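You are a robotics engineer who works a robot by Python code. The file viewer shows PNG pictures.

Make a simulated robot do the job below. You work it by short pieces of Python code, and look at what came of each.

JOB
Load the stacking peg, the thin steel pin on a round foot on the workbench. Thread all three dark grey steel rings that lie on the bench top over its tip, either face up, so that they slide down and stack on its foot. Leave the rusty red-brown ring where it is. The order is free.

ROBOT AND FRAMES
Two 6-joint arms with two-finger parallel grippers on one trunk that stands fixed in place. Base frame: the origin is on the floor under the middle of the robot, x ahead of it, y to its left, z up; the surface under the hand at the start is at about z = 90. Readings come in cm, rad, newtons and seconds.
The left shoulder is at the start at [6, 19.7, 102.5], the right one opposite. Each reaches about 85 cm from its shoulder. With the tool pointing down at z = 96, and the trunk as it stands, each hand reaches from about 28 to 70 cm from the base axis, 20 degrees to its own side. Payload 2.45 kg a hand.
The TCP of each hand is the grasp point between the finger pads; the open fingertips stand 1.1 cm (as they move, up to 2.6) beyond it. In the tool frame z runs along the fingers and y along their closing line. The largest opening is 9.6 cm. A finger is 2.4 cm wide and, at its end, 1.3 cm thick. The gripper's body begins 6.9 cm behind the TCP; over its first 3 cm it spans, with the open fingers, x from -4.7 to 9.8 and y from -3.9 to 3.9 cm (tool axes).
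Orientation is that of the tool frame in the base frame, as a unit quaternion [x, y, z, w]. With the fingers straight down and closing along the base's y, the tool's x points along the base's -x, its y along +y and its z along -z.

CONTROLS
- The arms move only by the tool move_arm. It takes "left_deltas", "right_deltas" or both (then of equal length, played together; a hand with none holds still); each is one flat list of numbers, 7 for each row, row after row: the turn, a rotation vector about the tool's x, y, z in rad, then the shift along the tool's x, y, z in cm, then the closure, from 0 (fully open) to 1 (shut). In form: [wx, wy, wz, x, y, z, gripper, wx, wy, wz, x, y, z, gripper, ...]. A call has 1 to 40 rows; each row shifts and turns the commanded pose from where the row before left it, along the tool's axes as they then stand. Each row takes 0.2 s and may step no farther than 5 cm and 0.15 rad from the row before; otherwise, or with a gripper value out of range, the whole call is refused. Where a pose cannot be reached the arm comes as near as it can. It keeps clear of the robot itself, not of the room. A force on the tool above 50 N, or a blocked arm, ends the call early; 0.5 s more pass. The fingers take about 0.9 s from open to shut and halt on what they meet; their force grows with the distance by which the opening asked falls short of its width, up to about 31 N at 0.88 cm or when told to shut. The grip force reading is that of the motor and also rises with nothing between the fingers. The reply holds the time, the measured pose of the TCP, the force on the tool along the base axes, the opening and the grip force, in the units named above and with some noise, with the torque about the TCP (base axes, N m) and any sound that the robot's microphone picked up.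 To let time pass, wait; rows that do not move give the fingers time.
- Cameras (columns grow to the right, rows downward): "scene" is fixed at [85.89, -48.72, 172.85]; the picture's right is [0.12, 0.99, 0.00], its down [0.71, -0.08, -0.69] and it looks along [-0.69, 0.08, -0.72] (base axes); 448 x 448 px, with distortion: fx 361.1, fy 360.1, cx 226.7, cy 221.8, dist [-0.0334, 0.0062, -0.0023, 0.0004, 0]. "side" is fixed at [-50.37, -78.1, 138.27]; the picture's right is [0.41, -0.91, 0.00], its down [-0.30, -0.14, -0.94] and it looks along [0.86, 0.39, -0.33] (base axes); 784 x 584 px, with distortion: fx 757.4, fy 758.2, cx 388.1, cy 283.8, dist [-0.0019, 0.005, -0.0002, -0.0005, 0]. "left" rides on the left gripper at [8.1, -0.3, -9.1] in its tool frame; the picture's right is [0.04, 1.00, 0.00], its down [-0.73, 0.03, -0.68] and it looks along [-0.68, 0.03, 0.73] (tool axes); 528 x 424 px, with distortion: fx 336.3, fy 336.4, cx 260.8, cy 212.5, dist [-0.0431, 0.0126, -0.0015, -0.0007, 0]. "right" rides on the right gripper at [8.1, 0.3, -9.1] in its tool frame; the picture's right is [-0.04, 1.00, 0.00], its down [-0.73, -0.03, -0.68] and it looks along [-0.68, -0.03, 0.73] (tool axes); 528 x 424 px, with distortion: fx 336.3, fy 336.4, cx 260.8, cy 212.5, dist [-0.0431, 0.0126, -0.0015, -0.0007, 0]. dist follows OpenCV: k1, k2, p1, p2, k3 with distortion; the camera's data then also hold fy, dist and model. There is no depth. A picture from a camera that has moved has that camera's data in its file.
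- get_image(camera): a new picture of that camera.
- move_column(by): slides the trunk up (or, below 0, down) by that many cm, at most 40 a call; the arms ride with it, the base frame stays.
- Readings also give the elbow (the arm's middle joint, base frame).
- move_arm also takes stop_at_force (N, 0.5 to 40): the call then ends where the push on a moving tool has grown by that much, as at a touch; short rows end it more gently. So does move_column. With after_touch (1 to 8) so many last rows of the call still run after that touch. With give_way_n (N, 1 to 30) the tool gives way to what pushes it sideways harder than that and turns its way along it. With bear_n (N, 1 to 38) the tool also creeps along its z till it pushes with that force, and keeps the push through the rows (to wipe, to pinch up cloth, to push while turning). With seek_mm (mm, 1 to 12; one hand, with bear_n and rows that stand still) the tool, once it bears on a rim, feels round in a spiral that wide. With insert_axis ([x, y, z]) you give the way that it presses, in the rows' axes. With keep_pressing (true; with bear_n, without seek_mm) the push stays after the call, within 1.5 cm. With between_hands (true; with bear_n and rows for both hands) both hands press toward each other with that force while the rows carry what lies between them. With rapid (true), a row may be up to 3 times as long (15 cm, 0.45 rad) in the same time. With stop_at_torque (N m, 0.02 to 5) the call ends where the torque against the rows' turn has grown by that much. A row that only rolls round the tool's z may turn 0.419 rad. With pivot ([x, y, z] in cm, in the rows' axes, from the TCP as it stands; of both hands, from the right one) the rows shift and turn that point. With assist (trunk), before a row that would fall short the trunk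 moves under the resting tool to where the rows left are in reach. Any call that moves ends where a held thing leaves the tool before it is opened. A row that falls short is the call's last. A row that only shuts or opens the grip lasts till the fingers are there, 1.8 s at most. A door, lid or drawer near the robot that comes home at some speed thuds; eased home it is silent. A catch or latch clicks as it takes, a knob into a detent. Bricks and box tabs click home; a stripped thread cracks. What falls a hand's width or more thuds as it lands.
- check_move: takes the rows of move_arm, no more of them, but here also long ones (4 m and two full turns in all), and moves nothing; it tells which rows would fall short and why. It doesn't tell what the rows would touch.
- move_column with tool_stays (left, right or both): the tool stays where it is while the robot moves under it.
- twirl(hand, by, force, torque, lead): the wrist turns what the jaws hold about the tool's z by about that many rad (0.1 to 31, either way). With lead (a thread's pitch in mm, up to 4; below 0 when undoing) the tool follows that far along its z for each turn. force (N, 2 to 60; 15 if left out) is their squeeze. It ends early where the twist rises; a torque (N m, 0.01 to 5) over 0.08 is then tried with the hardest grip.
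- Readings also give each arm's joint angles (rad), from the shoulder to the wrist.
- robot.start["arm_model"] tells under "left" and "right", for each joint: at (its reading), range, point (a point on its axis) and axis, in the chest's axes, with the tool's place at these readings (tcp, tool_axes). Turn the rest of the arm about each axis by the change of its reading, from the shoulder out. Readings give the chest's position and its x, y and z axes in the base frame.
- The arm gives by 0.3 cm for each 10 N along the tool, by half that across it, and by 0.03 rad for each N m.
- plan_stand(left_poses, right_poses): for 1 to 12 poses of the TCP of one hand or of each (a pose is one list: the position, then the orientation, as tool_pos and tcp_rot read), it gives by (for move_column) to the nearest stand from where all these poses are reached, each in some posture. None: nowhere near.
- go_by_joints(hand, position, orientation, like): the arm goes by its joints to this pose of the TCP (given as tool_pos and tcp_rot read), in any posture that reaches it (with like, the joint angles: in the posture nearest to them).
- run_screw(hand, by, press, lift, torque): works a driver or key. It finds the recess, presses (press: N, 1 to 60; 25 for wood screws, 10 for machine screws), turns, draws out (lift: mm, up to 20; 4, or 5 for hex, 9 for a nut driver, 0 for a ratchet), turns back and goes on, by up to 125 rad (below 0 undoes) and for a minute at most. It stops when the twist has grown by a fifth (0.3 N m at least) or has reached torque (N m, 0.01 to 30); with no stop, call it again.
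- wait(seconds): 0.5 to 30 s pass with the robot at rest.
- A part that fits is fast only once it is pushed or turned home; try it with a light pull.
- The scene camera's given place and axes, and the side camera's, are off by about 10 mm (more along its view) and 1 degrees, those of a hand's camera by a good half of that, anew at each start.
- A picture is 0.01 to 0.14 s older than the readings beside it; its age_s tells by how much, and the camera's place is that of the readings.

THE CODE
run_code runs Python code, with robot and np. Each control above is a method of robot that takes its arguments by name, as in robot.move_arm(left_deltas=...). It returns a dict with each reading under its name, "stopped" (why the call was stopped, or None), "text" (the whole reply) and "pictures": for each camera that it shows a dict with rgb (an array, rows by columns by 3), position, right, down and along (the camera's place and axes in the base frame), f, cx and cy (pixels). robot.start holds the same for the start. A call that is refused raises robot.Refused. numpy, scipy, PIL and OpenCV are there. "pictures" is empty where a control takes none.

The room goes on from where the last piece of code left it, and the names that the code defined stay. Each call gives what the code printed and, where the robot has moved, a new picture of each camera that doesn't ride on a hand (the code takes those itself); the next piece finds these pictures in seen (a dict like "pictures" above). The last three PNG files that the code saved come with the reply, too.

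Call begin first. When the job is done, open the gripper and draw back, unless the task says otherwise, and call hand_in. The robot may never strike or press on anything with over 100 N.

Request:
begin()

```text
The code runs in /workdir/runs/start0.
time: 0.0
left_tool_pos: [30.01, -4.54, 125.42]
left_tcp_rot: [0.0, 1.0, 0.001, 0.0]
left_wrist_force: [0.4, -0.1, 0.0]
left_wrist_torque: [0.0, 0.01, -0.02]
left_grip_width: 9.61
left_grip_force: 0.0
left_joint angles: [-1.012, 0.422, 0.0, 1.096, -0.194, 1.918, 0.972]
left_elbow: [15.02, 16.0, 134.82]
right_tool_pos: [34.53, -36.81, 121.7]
right_tcp_rot: [0.001, 1.0, 0.0, 0.0]
right_wrist_force: [0.8, -0.3, -0.8]
right_wrist_torque: [-0.02, 0.01, -0.05]
right_grip_width: 9.59
right_grip_force: 0.0
right_joint angles: [0.065, -0.044, 0.0, 1.337, -0.36, 1.81, -0.157]
right_elbow: [8.33, -31.56, 133.96]
trunk travel left (down, up): [-50.0, 9.0]
chest position: [0.0, 0.01, 102.39]
chest axes: [[1.0, 0.0, -0.0003], [0.0, 1.0, 0.0], [0.0003, 0.0, 1.0]]
at 0 s; pictures: scene, side
```

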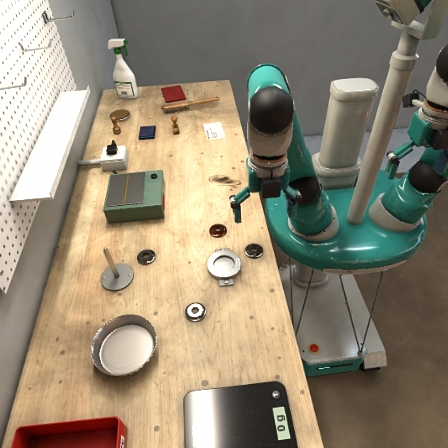

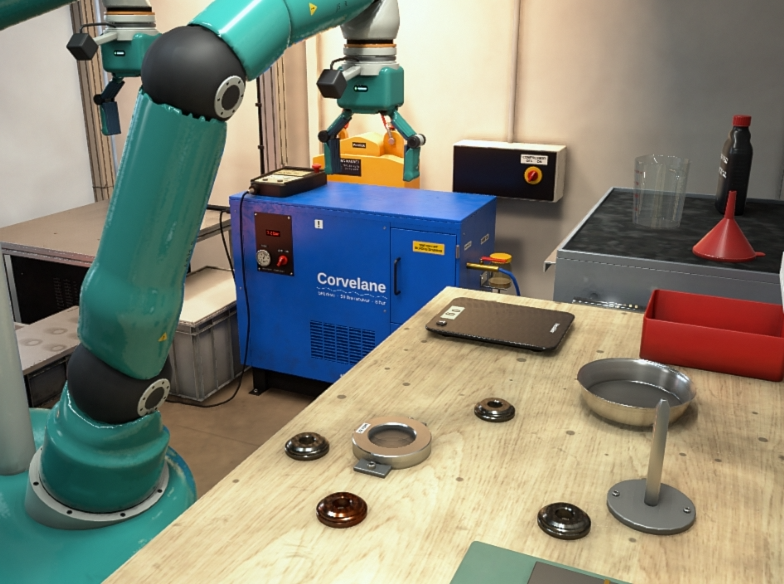

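```python
from PIL import Image
import cv2
print(robot.start.keys())
for k,v in robot.start['pictures'].items():
    print(k,{a:b for a,b in v.items() if a!='rgb'})
print(robot.start['arm_model'])
r=robot.get_image(camera='right')
print(r.keys()); print(r['text'])
p=r['pictures']['right']; print({a:b for a,b in p.items() if a!='rgb'})
Image.fromarray(p['rgb']).save('r.png')
im=robot.start['pictures']['scene']['rgb']
Image.fromarray(im[200:400,70:290]).resize((1100,1000),Image.LANCZOS).save('s.png')
im=robot.start['pictures']['side']['rgb']
Image.fromarray(im[370:570,270:720]).resize((1350,600),Image.LANCZOS).save('s2.png')
```

```text
dict_keys(['stopped', 'text', 'time', 'left_tool_pos', 'left_tcp_rot', 'left_wrist_force', 'left_wrist_torque', 'left_grip_width', 'left_grip_force', 'left_joint angles', 'left_elbow', 'right_tool_pos', 'right_tcp_rot', 'right_wrist_force', 'right_wrist_torque', 'right_grip_width', 'right_grip_force', 'right_joint angles', 'right_elbow', 'trunk travel left (down, up)', 'chest position', 'chest axes', 'pictures', 'arm_model'])
scene {'position': array([ 85.89, -48.72, 172.85]), 'right': array([0.1172, 0.9931, 0.    ]), 'down': array([ 0.7141, -0.0843, -0.695 ]), 'along': array([-0.6902,  0.0815, -0.719 ]), 'f': 361.1, 'cx': 226.7, 'cy': 221.8, 'fy': 360.1, 'dist': array([-0.0334,  0.0062, -0.0023,  0.0004,  0.    ]), 'model': 'radial', 'age_s': 0.127}
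right {'position': array([ 26.34, -36.45, 130.66]), 'right': array([ 4.020e-02,  9.992e-01, -7.000e-04]), 'down': array([ 0.7343, -0.0291,  0.6781]), 'along': array([ 0.6776, -0.0278, -0.7349]), 'f': 336.3, 'cx': 260.8, 'cy': 212.5, 'fy': 336.4, 'dist': array([-0.0431,  0.0126, -0.0015, -0.0007,  0.    ]), 'model': 'radial', 'age_s': 0.034}
left {'position': array([ 22.04,  -4.98, 134.44]), 'right': array([-4.010e-02,  9.992e-01,  4.000e-04]), 'down': array([0.7348, 0.0292, 0.6777]), 'along': array([ 0.6772,  0.0275, -0.7353]), 'f': 336.3, 'cx': 260.8, 'cy': 212.5, 'fy': 336.4, 'dist': array([-0.0431,  0.0126, -0.0015, -0.0007,  0.    ]), 'model': 'radial', 'age_s': 0.047}
side {'position': array([-50.37, -78.1 , 138.27]), 'right': array([ 0.4139, -0.9103,  0.    ]), 'down': array([-0.2987, -0.1358, -0.9446]), 'along': array([ 0.8599,  0.391 , -0.3281]), 'f': 757.4, 'cx': 388.1, 'cy': 283.8, 'fy': 758.2, 'dist': array([-0.0019,  0.005 , -0.0002, -0.0005,  0.    ]), 'model': 'radial', 'age_s': 0.094}
{'left': {'at': [-1.01194, 0.42202, 0.0, 1.09537, -0.19426, 1.91777, 0.97302], 'range': [[-2.25147, 2.25147], [-1.46608, 2.05949], [0.0, 0.0], [0.03491, 2.56563], [-2.86234, 2.86234], [-2.00713, 2.00713], [-3.00197, 3.00197]], 'point': [[5.97, 14.3, -14.7], [5.97, 19.72, 0.15], [8.14, 19.59, 9.95], [14.94, 16.2, 32.41], [19.67, 10.47, 38.79], [29.94, -4.6, 45.4], [29.94, -4.6, 38.4]], 'axis': [[-0.0003, 0.3429, 0.9394], [0.848, 0.498, -0.1815], [0.0, 0.0, 0.0], [0.848, 0.498, -0.1815], [-0.5293, 0.777, -0.3407], [0.8265, 0.563, 0.0], [-0.0003, 0.0005, 1.0]], 'slides': [False, False, False, False, False, False, False], 'tcp': [29.94, -4.61, 23.24], 'tool_axes': [[-1.0, -0.0002, -0.0003], [-0.0002, 1.0, -0.0005], [0.0003, -0.0005, -1.0]]}, 'right': {'at': [0.06388, -0.04416, 0.0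, 1.3371, -0.35954, 1.80973, -0.15673], 'range': [[-2.25147, 2.25147], [-1.46608, 2.05949], [0.0, 0.0], [0.03491, 2.56563], [-2.86234, 2.86234], [-2.00713, 2.00713], [-3.00197, 3.00197]], 'point': [[5.97, -14.29, -14.7], [5.97, -19.72, 0.15], [5.52, -23.13, 9.59], [8.02, -31.36, 31.67], [15.8, -33.86, 37.06], [34.41, -36.8, 41.66], [34.42, -36.8, 34.66]], 'axis': [[0.0003, 0.3429, -0.9394], [0.0638, 0.9375, 0.3422], [0.0, 0.0, 0.0], [0.0638, 0.9375, 0.3422], [0.9596, -0.1518, 0.2369], [0.1562, 0.9877, 0.0003], [0.0004, 0.0003, -1.0]], 'slides': [False, False, False, False, False, False, False], 'tcp': [34.42, -36.8, 19.5], 'tool_axes': [[-1.0, 0.0001, -0.0004], [0.0001, 1.0, 0.0003], [0.0004, 0.0003, -1.0]]}}
dict_keys(['stopped', 'text', 'taken', 'pictures'])
taken
{'position': array([ 26.34, -36.45, 130.66]), 'right': array([ 4.020e-02,  9.992e-01, -7.000e-04]), 'down': array([ 0.7343, -0.0291,  0.6781]), 'along': array([ 0.6776, -0.0278, -0.7349]), 'f': 336.3, 'cx': 260.8, 'cy': 212.5, 'fy': 336.4, 'dist': array([-0.0431,  0.0126, -0.0015, -0.0007,  0.    ]), 'model': 'radial', 'age_s': 0.034}
at 0 s; pictures: r.png, s.png, s2.png
```

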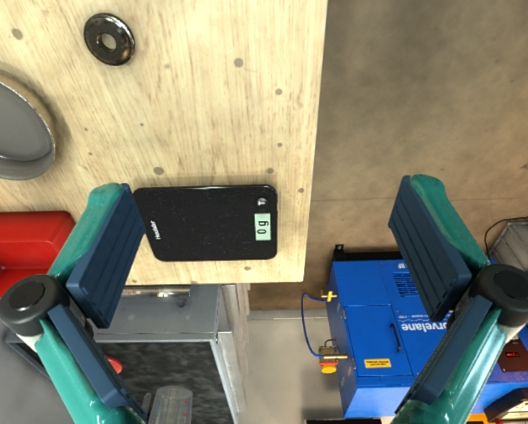

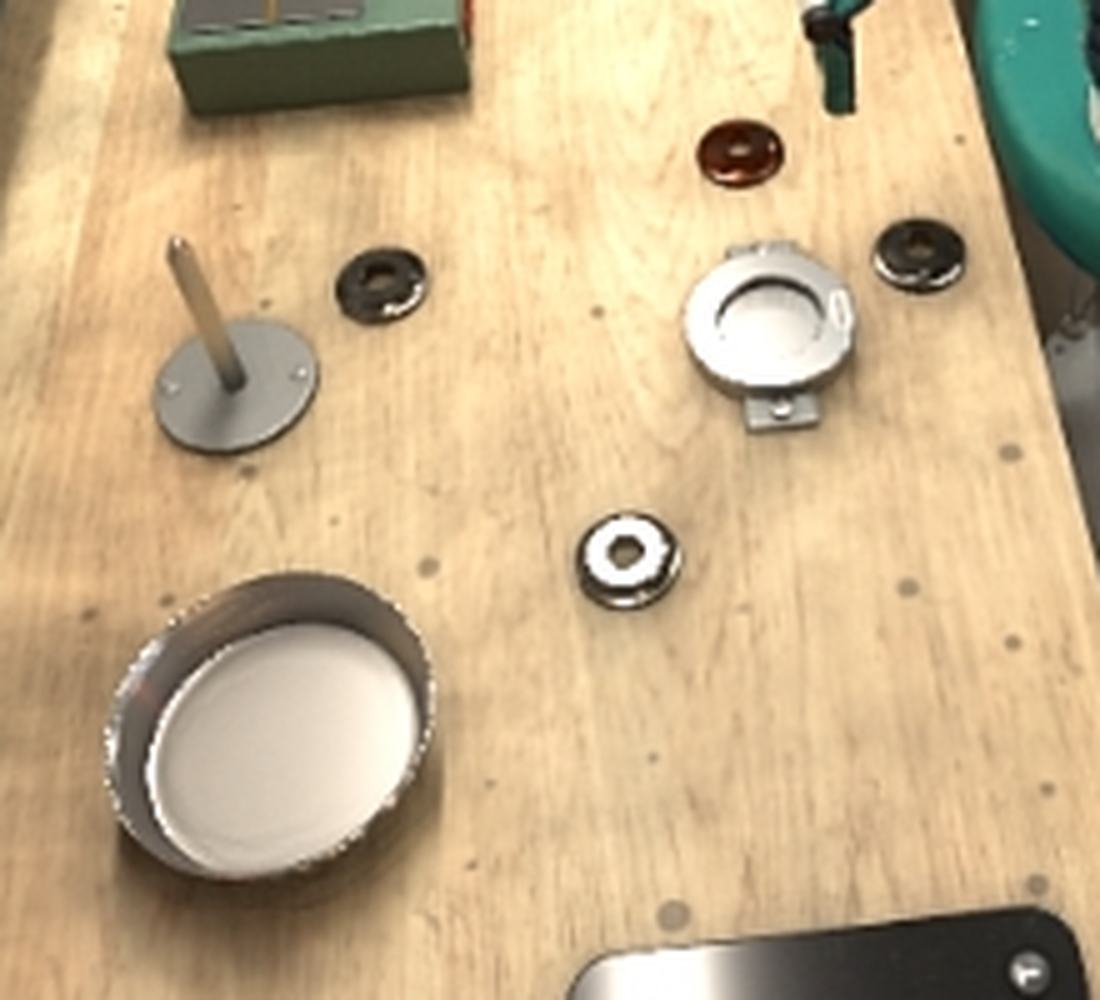

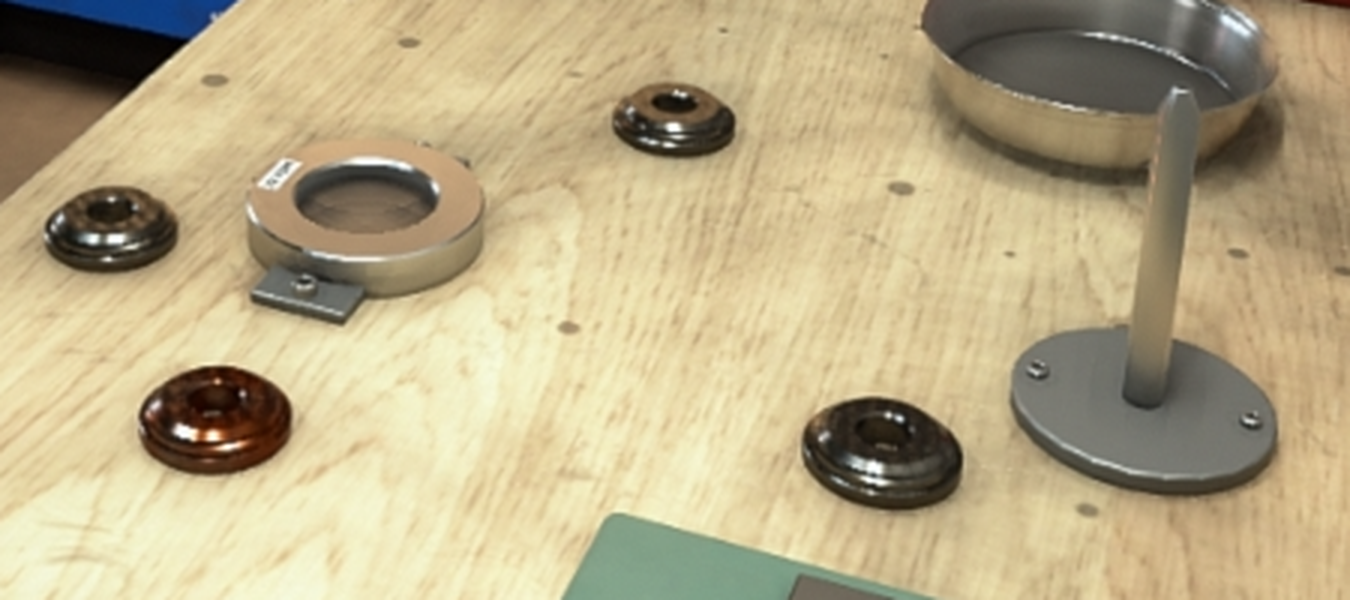

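```python
from scipy.spatial.transform import Rotation as Rot
def K_(p): return np.array([[p['f'],0,p['cx']],[0,p['fy'],p['cy']],[0,0,1]])
def Rc(p): return np.array([p['right'],p['down'],p['along']]).T
def ray(p,u,v):
    n=cv2.undistortPoints(np.array([[[u,v]]],float),K_(p),np.array(p['dist'],float))[0,0]
    d=Rc(p)@np.array([n[0],n[1],1]); return d/np.linalg.norm(d)
def onz(p,u,v,z):
    d=ray(p,u,v); o=np.array(p['position']); return o+d*(z-o[2])/d[2]
def proj(p,X):
    X=np.atleast_2d(X).astype(float); Xc=(X-np.array(p['position']))@Rc(p)
    return cv2.projectPoints(Xc,np.zeros(3),np.zeros(3),K_(p),np.array(p['dist'],float))[0][:,0]
def tri(obs):
    A=np.zeros((3,3));b=np.zeros(3)
    for p,u,v in obs:
        d=ray(p,u,v);M=np.eye(3)-np.outer(d,d);A+=M;b+=M@np.array(p['position'])
    X=np.linalg.solve(A,b)
    return X,[np.round(proj(p,X)[0]-[u,v],1) for p,u,v in obs]
S0=robot.start['pictures']['scene'];D0=robot.start['pictures']['side']
pts={'A':((146.3,256),(564,516)),'B':((253.8,250),(307,441)),'C':((195.3,310.5),(494.5,405)),'rust':((218,230),(341,504)),'tip':((105.3,248.3),(663.5,401)),'base':((116.7,276.5),(651,502))}
for k,(a,b) in pts.items():
    print(k,tri([(S0,*a),(D0,*b)]),onz(S0,*a,91),onz(D0,*b,91))
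print(onz(p,109,40,91))
```

```text
A (array([ 17.40194583, -65.84915689,  89.62356049]), [array([-4.9,  1. ]), array([-14.1,  -1.7])]) [ 18.31952063 -64.17200485  91.        ] [ 15.80645341 -67.55271364  91.        ]
B (array([ 19.59489126, -33.96961134,  89.89620248]), [array([-3.8,  2.4]), array([-10. ,  -4.4])]) [ 19.7082251  -32.90317559  91.        ] [ 17.62077199 -36.57448518  91.        ]
C (array([ 37.46569036, -52.40257775,  89.88564142]), [array([-4.8,  1.7]), array([-9.7, -1.8])]) [ 37.766208   -51.11199649  91.        ] [ 35.4895845  -54.28988078  91.        ]
rust (array([ 10.03851013, -43.68998351,  89.70613924]), [array([-3.8,  2. ]), array([-11.8,  -4.4])]) [ 10.5083955  -42.52149475  91.        ] [  8.26842668 -46.07974522  91.        ]
tip (array([ 23.34481124, -73.98106286, 101.69361622]), [array([-4.8,  0.3]), array([-12.4,   0.6])]) [ 14.00026474 -76.35774538  91.        ] [ 45.75009031 -74.23998087  91.        ]
base (array([ 23.62695093, -73.88848002,  89.51515585]), [array([-5. ,  0.5]), array([-13.4,  -0.3])]) [ 24.70662649 -72.06802445  91.        ] [ 21.90849448 -75.29453365  91.        ]
[ 36.4515203  -53.61127703  91.        ]
at 0 s; pictures: none, as the robot has not moved
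```

```python
R0=Rot.from_quat([0,1,0,0])
def ori(yaw,tilt=0,roll=0):
    # yaw deg about base z; tilt deg about tool y; roll about tool x
    return Rot.from_euler('z',yaw,degrees=True)*R0*Rot.from_euler('y',tilt,degrees=True)*Rot.from_euler('x',roll,degrees=True)
state={'r':robot.start,'g':0.0}
def cur():
    r=state['r']; return np.array(r['right_tool_pos'],float),Rot.from_quat(r['right_tcp_rot'])
def rows_to(P,Rt,g=None,step=3.0,astep=0.1,start=None):
    p0,r0=start if start is not None else cur()
    g=state['g'] if g is None else g
    P=np.array(P,float); rv=(r0.inv()*Rt).as_rotvec()
    n=int(max(1,np.ceil(np.linalg.norm(P-p0)/step),np.ceil(np.linalg.norm(rv)/astep)))
    rows=[];r=r0
    for i in range(n):
        d=r.inv().apply((P-p0)/n)
        rows+=list(rv/n)+list(d)+[g]
        r=r*Rot.from_rotvec(rv/n)
    return [float(x) for x in rows]
def show(r):
    print('t',r['time'],'pos',r['right_tool_pos'],'q',r['right_tcp_rot'],'F',r['right_wrist_force'],'T',r['right_wrist_torque'],'w',r['right_grip_width'],'gf',r['right_grip_force'],'stop',r['stopped'])
    for l in r['text'].split('\n'):
        if not l.startswith(('time','left_','right_','trunk','chest')): print('   >',l)
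def go(P,Rt,g=None,step=3.0,astep=0.1,quiet=False,**kw):
    rows=rows_to(P,Rt,g,step,astep)
    if g is not None: state['g']=g
    for i in range(0,len(rows),280):
        r=robot.move_arm(right_deltas=rows[i:i+280],**kw); state['r']=r
        if r['stopped']: break
    if not quiet or r['stopped']: show(r)
    return r
for nm,xy,z in [('A',(17.5,-65.5),92),('B',(19.6,-33.5),92),('C',(37.5,-52.4),92),('peg',(23.7,-73.7),107),('peg',(23.7,-73.7),96)]:
    for yaw in (0,-55,-90):
        r=robot.plan_stand(right_poses=[[*xy,z,*map(float,ori(yaw).as_quat())]])
        print(nm,z,yaw,r['text'])
print(robot.check_move(right_deltas=rows_to([26,-52,116],ori(-60)))['text'])
```

```text
A 92 0 by: 0.0
A 92 -55 by: 0.0
A 92 -90 by: 0.0
B 92 0 by: -10.0
B 92 -55 by: -10.0
B 92 -90 by: -10.0
C 92 0 by: 0.0
C 92 -55 by: 0.0
C 92 -90 by: 0.0
peg 107 0 by: None
peg 107 -55 by: None
peg 107 -90 by: None
peg 96 0 by: 0.0
peg 96 -55 by: 0.0
peg 96 -90 by: 0.0
every row is in reach
at 0 s; pictures: scene, side
```

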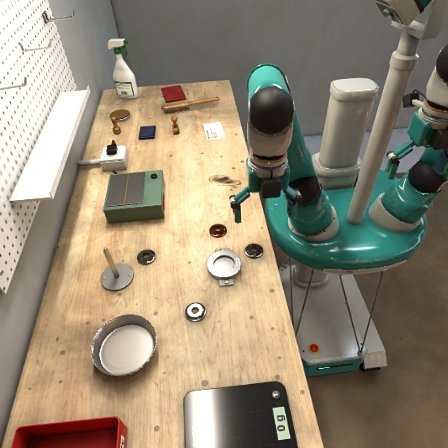

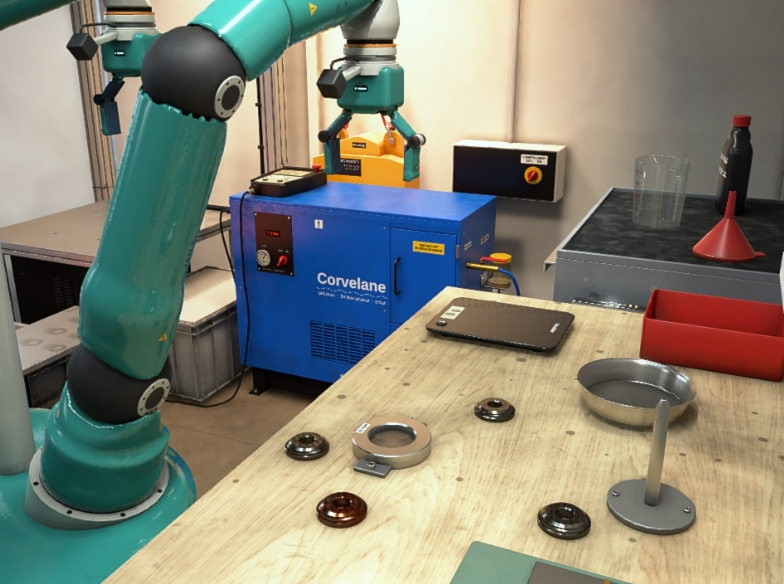

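```python
for z in (98,100,102,104,106):
    for tilt in (0,10,20,-10):
        r=robot.plan_stand(right_poses=[[23.7,-73.7,z,*map(float,ori(-70,tilt).as_quat())]])
        print(z,tilt,r['text'],np.round(ori(-70,tilt).apply([0,0,1]),2))
print(robot.check_move(right_deltas=rows_to([23.7,-73.7,106],ori(-70)))['text'])
```

```text
98 0 by: None [ 0.  0. -1.]
98 10 by: None [-0.06  0.16 -0.98]
98 20 by: None [-0.12  0.32 -0.94]
98 -10 by: 0.0 [ 0.06 -0.16 -0.98]
100 0 by: None [ 0.  0. -1.]
100 10 by: None [-0.06  0.16 -0.98]
100 20 by: None [-0.12  0.32 -0.94]
100 -10 by: 0.0 [ 0.06 -0.16 -0.98]
102 0 by: None [ 0.  0. -1.]
102 10 by: None [-0.06  0.16 -0.98]
102 20 by: None [-0.12  0.32 -0.94]
102 -10 by: 0.0 [ 0.06 -0.16 -0.98]
104 0 by: None [ 0.  0. -1.]
104 10 by: None [-0.06  0.16 -0.98]
104 20 by: None [-0.12  0.32 -0.94]
104 -10 by: 0.0 [ 0.06 -0.16 -0.98]
106 0 by: None [ 0.  0. -1.]
106 10 by: None [-0.06  0.16 -0.98]
106 20 by: None [-0.12  0.32 -0.94]
106 -10 by: 0.0 [ 0.06 -0.16 -0.98]
every row is in reach
at 0 s; pictures: scene, side
```

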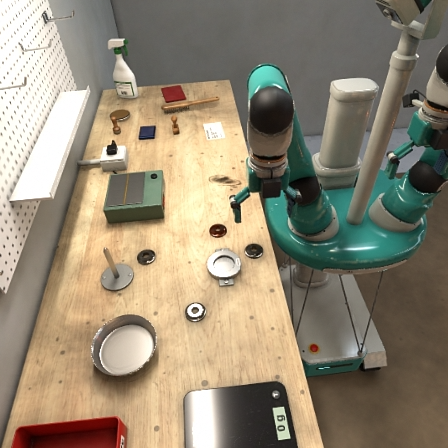

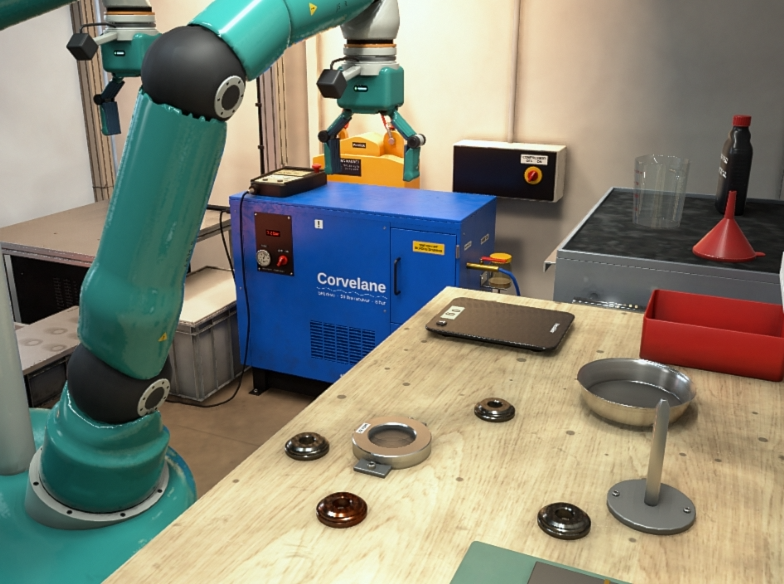

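```python
views={}
def snap(name,save=True,scale=2):
    rr=robot.wait(seconds=0.5); state['r']=rr
    p=robot.get_image(camera='right')['pictures']['right']
    P,R=cur()
    views[name]={'p':p,'P':P,'R':R,'w':rr['right_grip_width']}
    if save: Image.fromarray(p['rgb']).resize((528*scale,424*scale),Image.LANCZOS).save(name+'.png')
    return p
go([26,-50,116],ori(-60,-10)); snap('v1')
go([20,-58,114],ori(-60,-15)); snap('v2')
```

```text
t 3.4 pos [26.05, -50.15, 116.15] q [0.497, 0.863, -0.043, 0.075] F [0.0, 0.3, 0.3] T [-0.01, -0.02, -0.04] w 9.59 gf 0.0 stop None
   > right joints allow a turn about the tool's z of: [2.618, -3.316]
t 5.2 pos [20.05, -57.83, 113.99] q [0.496, 0.859, -0.064, 0.112] F [-0.1, -0.3, -0.4] T [0.02, -0.04, 0.01] w 9.59 gf 0.0 stop None
   > right joints allow a turn about the tool's z of: [2.967, -2.967]
at 6 s; pictures: scene, side, v1.png, v2.png
```

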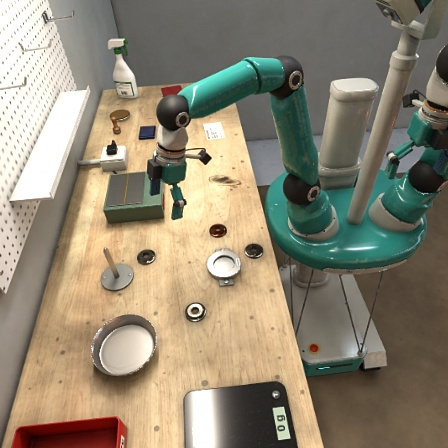

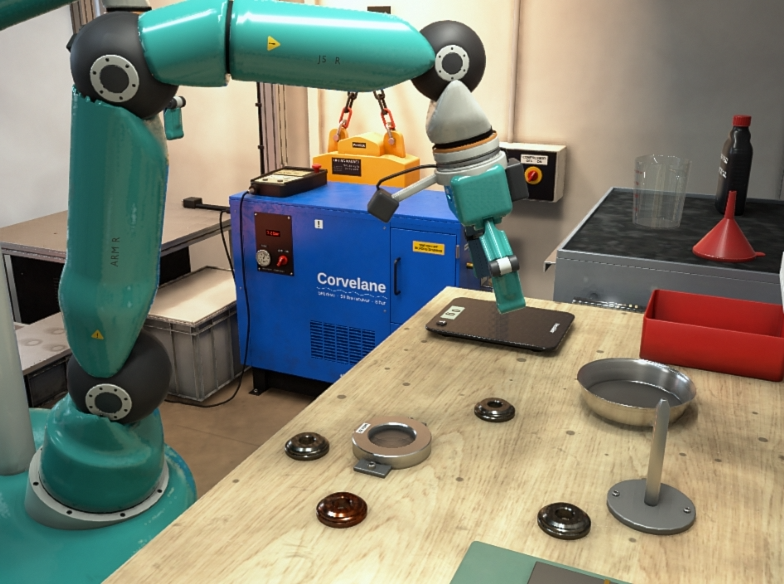

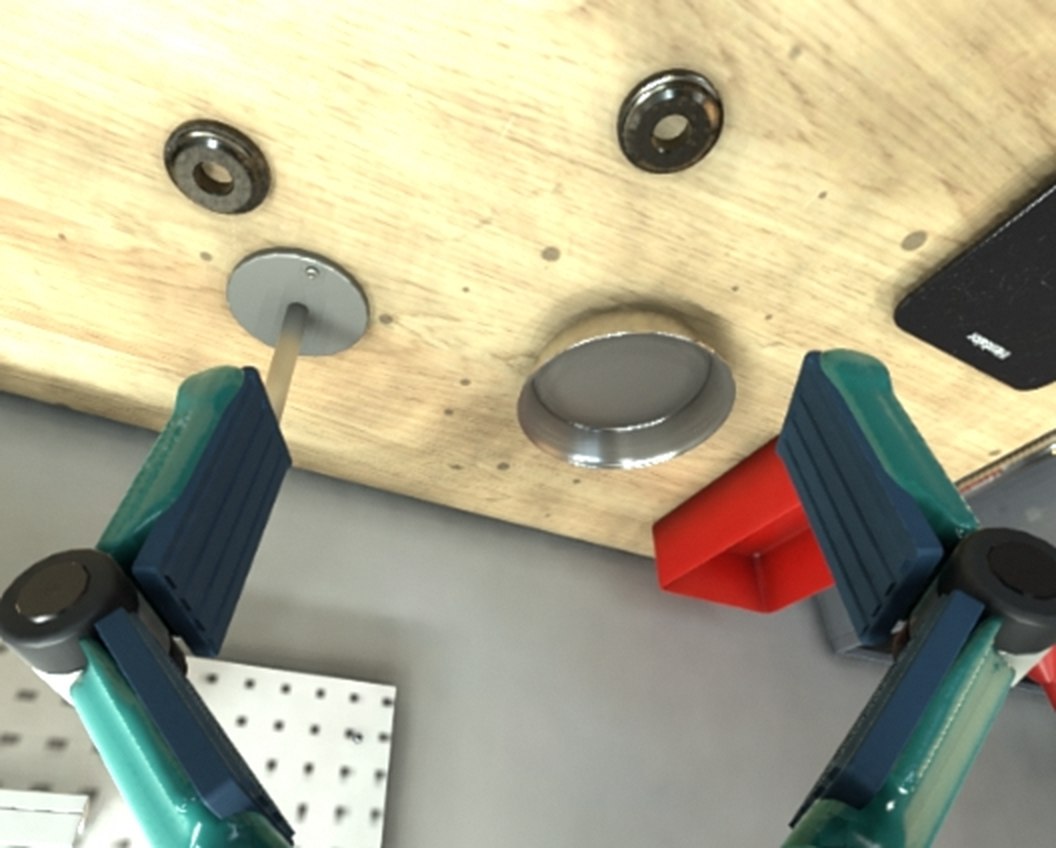

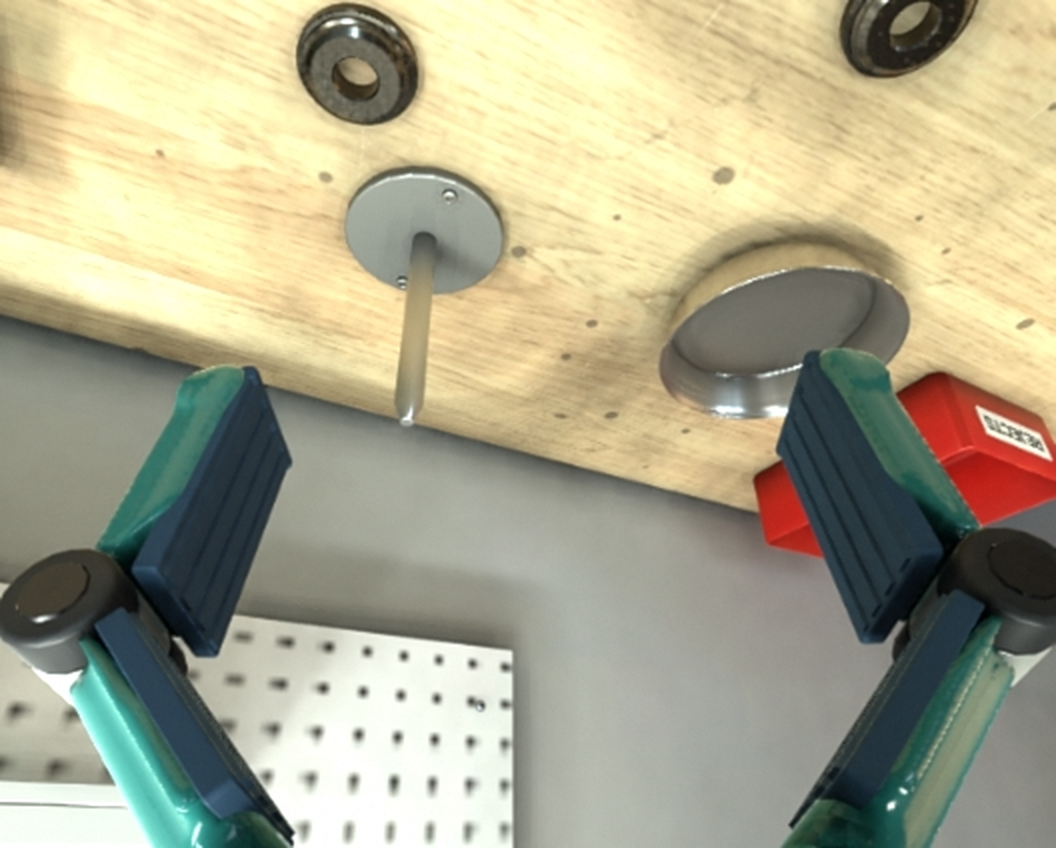

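```python
go([15,-63,111],ori(-20,-5)); snap('v3')
go([22,-63,108],ori(-70,-5)); snap('v4')
go([31,-62,111],ori(-125,-5)); snap('v5')
```

```text
t 7.7 pos [15.02, -63.01, 111.01] q [0.175, 0.984, -0.009, 0.045] F [0.0, 0.1, -0.4] T [0.02, -0.02, -0.02] w 9.59 gf 0.0 stop None
   > right joints allow a turn about the tool's z of: [4.014, -1.92]
t 10.5 pos [22.11, -63.02, 107.94] q [0.57, 0.82, -0.026, 0.036] F [-0.4, -0.3, 0.5] T [0.02, 0.0, 0.03] w 9.59 gf 0.1 stop None
   > right joints allow a turn about the tool's z of: [2.793, -3.142]
t 13.4 pos [31.11, -61.88, 110.9] q [0.886, 0.461, -0.041, 0.019] F [-0.1, 0.1, 0.1] T [-0.01, -0.01, -0.02] w 9.59 gf 0.1 stop None
   > right joints allow a turn about the tool's z of: [1.571, -4.189]
at 14 s; pictures: scene, side, v3.png, v4.png, v5.png
```

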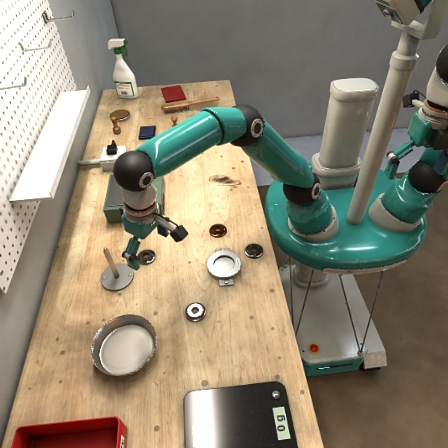

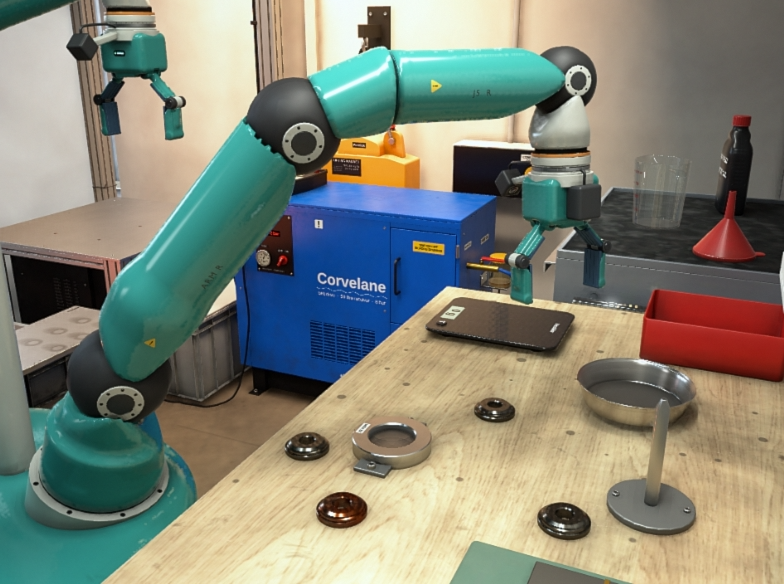

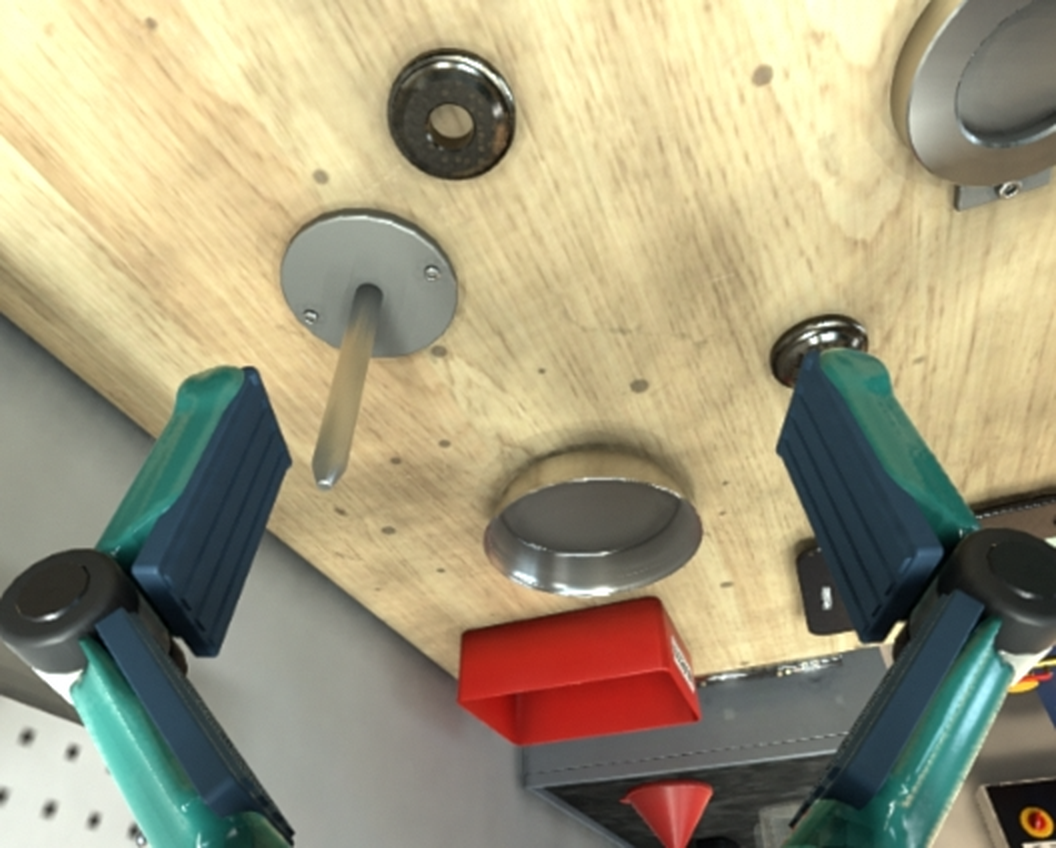

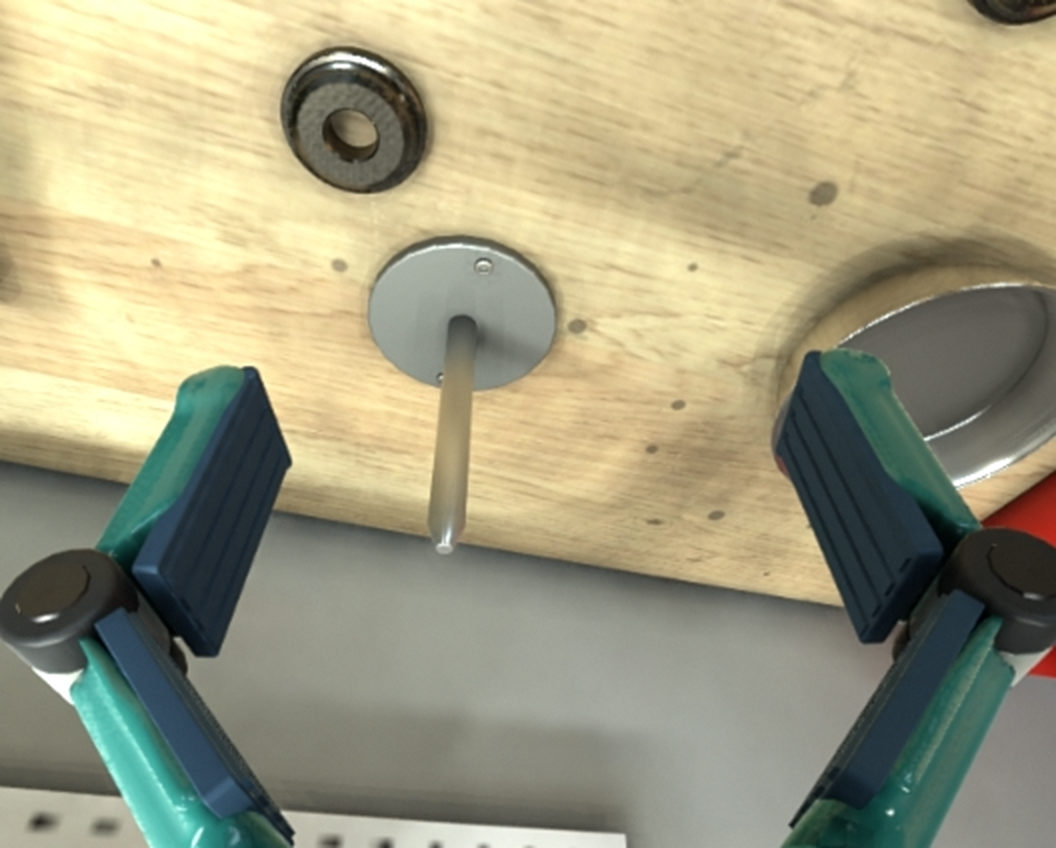

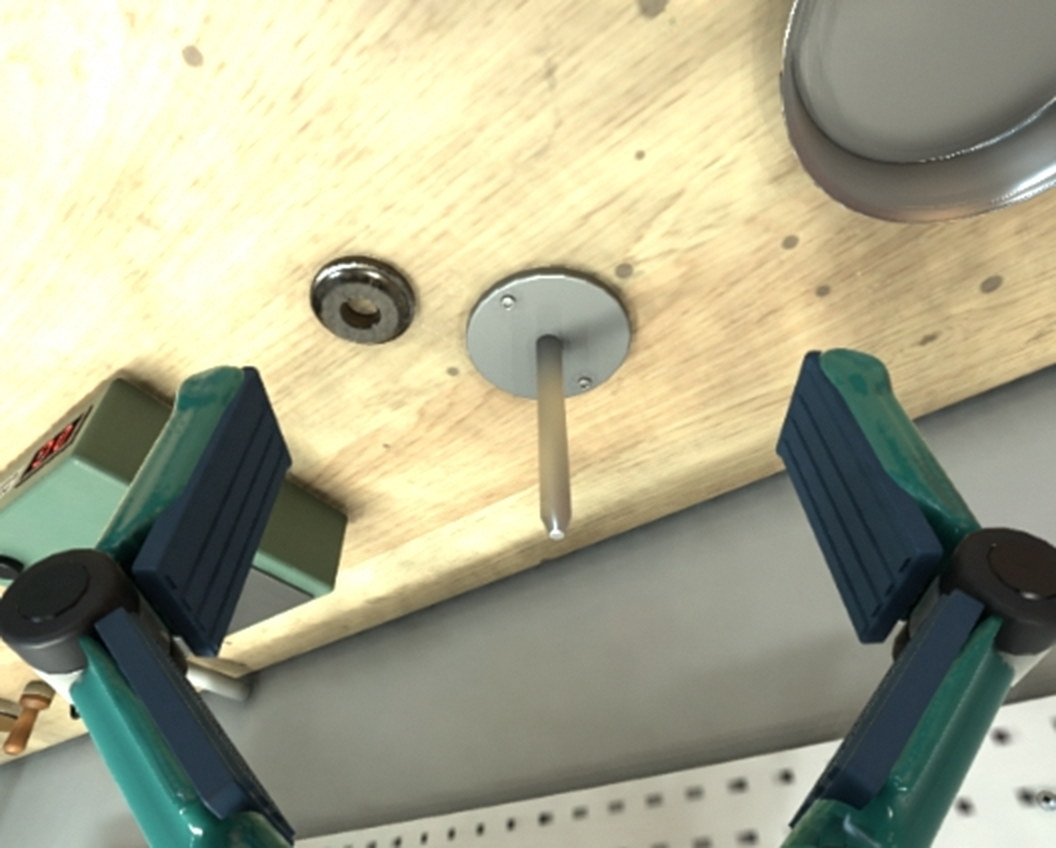

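```python
from scipy.optimize import least_squares
obs={'k1':{'v1':(206,256),'v2':(325,177),'v3':(320,176),'v4':(339,265),'v5':(452,371)},
'k2':{'v1':(386,319),'v2':(519,252),'v3':(439,352),'v4':(577,326),'v5':(624,271)},
'k3':{'v1':(550,254),'v2':(723,175),'v3':(639,386),'v4':(823,193)},
'k4':{'v1':(465,289),'v2':(617,217),'v3':(541,371),'v4':(692,267),'v5':(640,155)},
'k5':{'v1':(465,382),'v2':(591,323),'v3':(444,443),'v4':(678,405),'v5':(790,242)},
'k6':{'v1':(448,412),'v2':(566,357),'v3':(396,461),'v4':(651,449),'v5':(822,291)},
'k7':{'v1':(503,466),'v2':(611,415),'v3':(388,530),'v4':(716,515),'v5':(991,284)},
'k8':{'v3':(762,75),'v5':(192,56)},
's1':{'v1':(311,272),'v2':(450,196),'v3':(432,272),'v4':(484,266),'v5':(508,302)},
'tip':{'v2':(407,421),'v3':(325,485),'v4':(444,548),'v5':(557,534)},
'hA':{'v1':(214,178),'v2':(355,78),'v3':(450,127),'v4':(351,135),'v5':(360,310)}}
def refine(v,u,w,rad=7):
    g=views[v]['p']['rgb'].astype(float)[:,:,:2].mean(2)
    for it in range(3):
        x0,y0=int(round(u)),int(round(w)); ys,xs=np.mgrid[max(0,y0-rad):y0+rad+1,max(0,x0-rad):x0+rad+1]
        pt=g[ys,xs]; bg=np.percentile(pt,70); mn=g[y0-1:y0+2,x0-1:x0+2].min()
        wt=np.clip((bg-pt)/(bg-mn)-0.4,0,0.4)*(np.hypot(xs-u,ys-w)<=rad)
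        u,w=(wt*xs).sum()/wt.sum(),(wt*ys).sum()/wt.sum()
    return u,w
O={}
for k,d in obs.items():
    O[k]={}
    for v,(a,b) in d.items():
        u,w=a/2-0.25,b/2-0.25
        if k[0]=='k':
            u2,w2=refine(v,u,w,8 if k in('k3','k8','k7') else 5)
            if np.hypot(u2-u,w2-w)<1.5: u,w=u2,w2
        O[k][v]=(u,w)
# nominal mount
for v in views:
    V=views[v];p=V['p']; print(v,V['R'].inv().apply(p['position']-V['P']).round(2),(V['R'].inv()*Rot.from_matrix(Rc(p))).as_rotvec().round(4))
t_nom=np.mean([views[v]['R'].inv().apply(views[v]['p']['position']-views[v]['P']) for v in views],0)
R_nom=Rot.from_rotvec(np.mean([(views[v]['R'].inv()*Rot.from_matrix(Rc(views[v]['p']))).as_rotvec() for v in views],0))
cal=np.zeros(6)
def cam(v,c=None,d=None):
    c=cal if c is None else c
    p=dict(views[v]['p']); R=Rot.from_matrix(Rc(p)); Rt=R*R_nom.inv()
    pos=np.array(p['position'])+Rt.apply(c[:3]); R=R*Rot.from_rotvec(c[3:6])
    if d is not None: pos=pos+d[:3]; R=R*Rot.from_rotvec(d[3:])
    M=R.as_matrix(); p.update(position=pos,right=M[:,0],down=M[:,1],along=M[:,2]); return p
def bundle(O):
    ks=list(O); vs=sorted({v for k in O for v in O[k]})
    X0=[tri([(cam(v),*O[k][v]) for v in O[k]])[0] for k in ks]
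    def f(x):
        c=x[:6]; zt=x[6]; D=x[7:7+6*len(vs)].reshape(-1,6); X=x[7+6*len(vs):].reshape(-1,3); res=[]
        cs={v:cam(v,c,D[i]) for i,v in enumerate(vs)}
        for i,k in enumerate(ks):
            for v in O[k]: res+=list((proj(cs[v],X[i])[0]-O[k][v])/(0.3 if k[0]=='k' else 0.6))
            if k[0]=='k': res.append((X[i,2]-zt)/0.01)
        res+=list(c[:3]/0.5)+list(c[3:]/0.012)+list((D[:,:3]/0.05).ravel())+list((D[:,3:]/0.002).ravel())
        return np.array(res)
    s=least_squares(f,np.r_[cal,90,np.zeros(6*len(vs)),np.ravel(X0)],x_scale='jac')
    sd=np.sqrt(np.diag(np.linalg.inv(s.jac.T@s.jac)))
    print('cost',2*s.cost,len(s.fun)-len(s.x),'cal',s.x[:7].round(4),'sd',sd[:7].round(4))
    X=s.x[7+6*len(vs):].reshape(-1,3)
    return s.x[:6],s.x[6],dict(zip(ks,X)),dict(zip(vs,s.x[7:7+6*len(vs)].reshape(-1,6)))
for k in O: print(k,tri([(cam(v),*O[k][v]) for v in O[k]]))
cal,zt,X,Dv=bundle(O)
for k in X: print(k,X[k].round(2))
print(Dv)
```

```text
v1 [ 8.15  0.47 -9.14] [-0.5733 -0.599   1.5284]
v2 [ 8.03  0.44 -8.86] [-0.5754 -0.6008  1.5273]
v3 [ 8.11  0.39 -8.98] [-0.5759 -0.5993  1.5283]
v4 [ 8.08  0.27 -9.04] [-0.5745 -0.6003  1.5298]
v5 [ 8.11  0.28 -9.03] [-0.5748 -0.5974  1.5276]
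k1 (array([ 16.94132346, -73.65690906,  90.69154954]), [array([0.4, 0.5]), array([-1.1,  0.1]), array([0.3, 0.1]), array([ 0.5, -1.3]), array([0.3, 0.4])])
k2 (array([ 28.40468492, -73.7103188 ,  90.59870744]), [array([-0.1,  0.2]), array([-0.8,  0. ]), array([0.2, 0.1]), array([ 0.8, -1. ]), array([0.4, 0.5])])
k3 (array([ 35.64316547, -64.0059876 ,  90.44833036]), [array([-0. ,  0.5]), array([-0.6, -0.1]), array([-0.4,  0.2]), array([ 1.2, -1.4])])
k4 (array([ 32.1292805 , -68.88807633,  90.6006944 ]), [array([-0.2,  0.3]), array([-0.7, -0.1]), array([0. , 0.2]), array([ 0.9, -1.2]), array([0.5, 0.4])])
k5 (array([ 35.78352878, -77.19781473,  90.54048538]), [array([-0.1,  0.1]), array([-0.5,  0.2]), array([ 0., -0.]), array([ 0.8, -0.8]), array([0.3, 0.4])])
k6 (array([ 36.09982679, -81.05757911,  90.56093637]), [array([-0.1,  0.2]), array([-0.5,  0.1]), array([ 0.1, -0.1]), array([ 0.9, -0.7]), array([0.2, 0.4])])
k7 (array([ 43.39422108, -86.06065883,  90.44316471]), [array([-0.1,  0.2]), array([-0.5,  0.3]), array([-0.2, -0.2]), array([ 0.9, -0.7]), array([-0.2,  0.1])])
k8 (array([ 20.1255517 , -54.4955839 ,  90.66848389]), [array([ 0.4, -0.2]), array([0.4, 0.3])])
s1 (array([ 22.99339429, -71.12335916,  91.56949212]), [array([0.5, 0.4]), array([-1.2, -0.1]), array([0. , 0.4]), array([ 0.5, -1.2]), array([0.1, 0.2])])
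tip (array([ 23.02082839, -74.67455853, 103.59464208]), [array([-0.8,  0.5]), array([-0.1,  0.5]), array([ 0.9, -1.3]), array([-0.1,  0.1])])
hA (array([ 16.77164672, -66.90922379,  91.82597504]), [array([0.3, 0.3]), array([-0.9, -0.2]), array([0.3, 0.1]), array([ 0.7, -2. ]), array([0.7, 1.1])])
cost 17.548584744500154 74 cal [ 3.00300e-01 -1.20300e-01 -3.56500e-01 -5.80000e-03  5.90000e-03
  5.00000e-04  9.08181e+01] sd [0.1287 0.1383 0.3705 0.0019 0.0048 0.0045 0.3716]
k1 [ 16.95 -73.74  90.82]
k2 [ 28.51 -73.72  90.82]
k3 [ 35.68 -63.84  90.82]
k4 [ 32.25 -68.84  90.82]
k5 [ 35.97 -77.2   90.82]
k6 [ 36.31 -81.12  90.82]
k7 [ 43.66 -86.09  90.82]
k8 [ 20.12 -54.41  90.82]
s1 [ 23.05 -71.15  91.74]
tip [ 23.02 -74.77 103.83]
hA [ 16.74 -66.92  91.96]
{'v1': array([ 0.00528471, -0.01406995, -0.0131176 , -0.00024181,  0.00020414,
        0.00026107]), 'v2': array([-0.04586606,  0.00872748,  0.0424157 , -0.00110048, -0.0013768 ,
       -0.00074736]), 'v3': array([ 2.23184479e-02, -1.52953500e-02, -2.21586402e-03, -3.55453617e-04,
       -3.86521799e-04,  4.83292689e-05]), 'v4': array([ 1.30082453e-02,  4.19278047e-02, -1.81575222e-02,  1.24893996e-03,
        1.67615019e-03,  8.21561267e-05]), 'v5': array([ 5.25468401e-03, -2.12900015e-02, -8.92466319e-03,  2.88134603e-04,
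        4.56691854e-05,  3.68718425e-04])}
at 14 s; pictures: none, as the robot has not moved
```

```python
for i in range(4):
    p=robot.get_image(camera='right')['pictures']['right']; print(p['position'],p['along'])
for i in range(4):
    r=robot.wait(seconds=0.5); p=robot.get_image(camera='right')['pictures']['right']; print(r['right_tool_pos'],r['right_tcp_rot'],p['position'],p['along'],r['right_joint angles'],r['chest position'])
state['r']=r
go([33,-50,104],ori(-60,10)); snap('v6')
go([24,-42,108],ori(-20,20)); snap('v7')
```

```text
[ 36.37 -54.72 119.1 ] [-0.4494 -0.5905 -0.6703]
[ 36.37 -54.72 119.1 ] [-0.4494 -0.5905 -0.6703]
[ 36.37 -54.72 119.1 ] [-0.4494 -0.5905 -0.6703]
[ 36.37 -54.72 119.1 ] [-0.4494 -0.5905 -0.6703]
[31.01, -61.82, 110.85] [0.886, 0.461, -0.04, 0.02] [ 36.37 -54.72 119.11] [-0.4492 -0.5907 -0.6703] [0.813, 0.244, 0.0, 1.058, -0.325, 1.564, 1.333] [0.0, 0.0, 102.39]
[31.01, -61.82, 110.86] [0.886, 0.461, -0.04, 0.02] [ 36.37 -54.72 119.12] [-0.4491 -0.5907 -0.6703] [0.813, 0.244, 0.0, 1.058, -0.325, 1.564, 1.333] [0.0, 0.0, 102.39]
[31.01, -61.82, 110.85] [0.886, 0.461, -0.04, 0.02] [ 36.37 -54.72 119.11] [-0.4492 -0.5907 -0.6702] [0.813, 0.244, 0.0, 1.058, -0.326, 1.564, 1.333] [0.0, 0.0, 102.39]
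[31.01, -61.82, 110.85] [0.886, 0.461, -0.04, 0.02] [ 36.37 -54.72 119.11] [-0.4492 -0.5907 -0.6703] [0.813, 0.244, 0.0, 1.058, -0.325, 1.564, 1.333] [0.0, 0.0, 102.39]
t 18.7 pos [32.9, -50.12, 104.1] q [0.498, 0.863, 0.047, -0.075] F [1.0, 0.2, -0.6] T [-0.04, -0.01, 0.0] w 9.59 gf 0.1 stop None
   > right joints allow a turn about the tool's z of: [2.618, -3.316]
t 21.3 pos [24.17, -42.05, 108.08] q [0.172, 0.97, 0.029, -0.168] F [-0.2, 0.2, -0.7] T [0.04, -0.02, -0.01] w 9.59 gf 0.0 stop None
   > right joints allow a turn about the tool's z of: [2.967, -2.793]
at 22 s; pictures: scene, side, v6.png, v7.png
```

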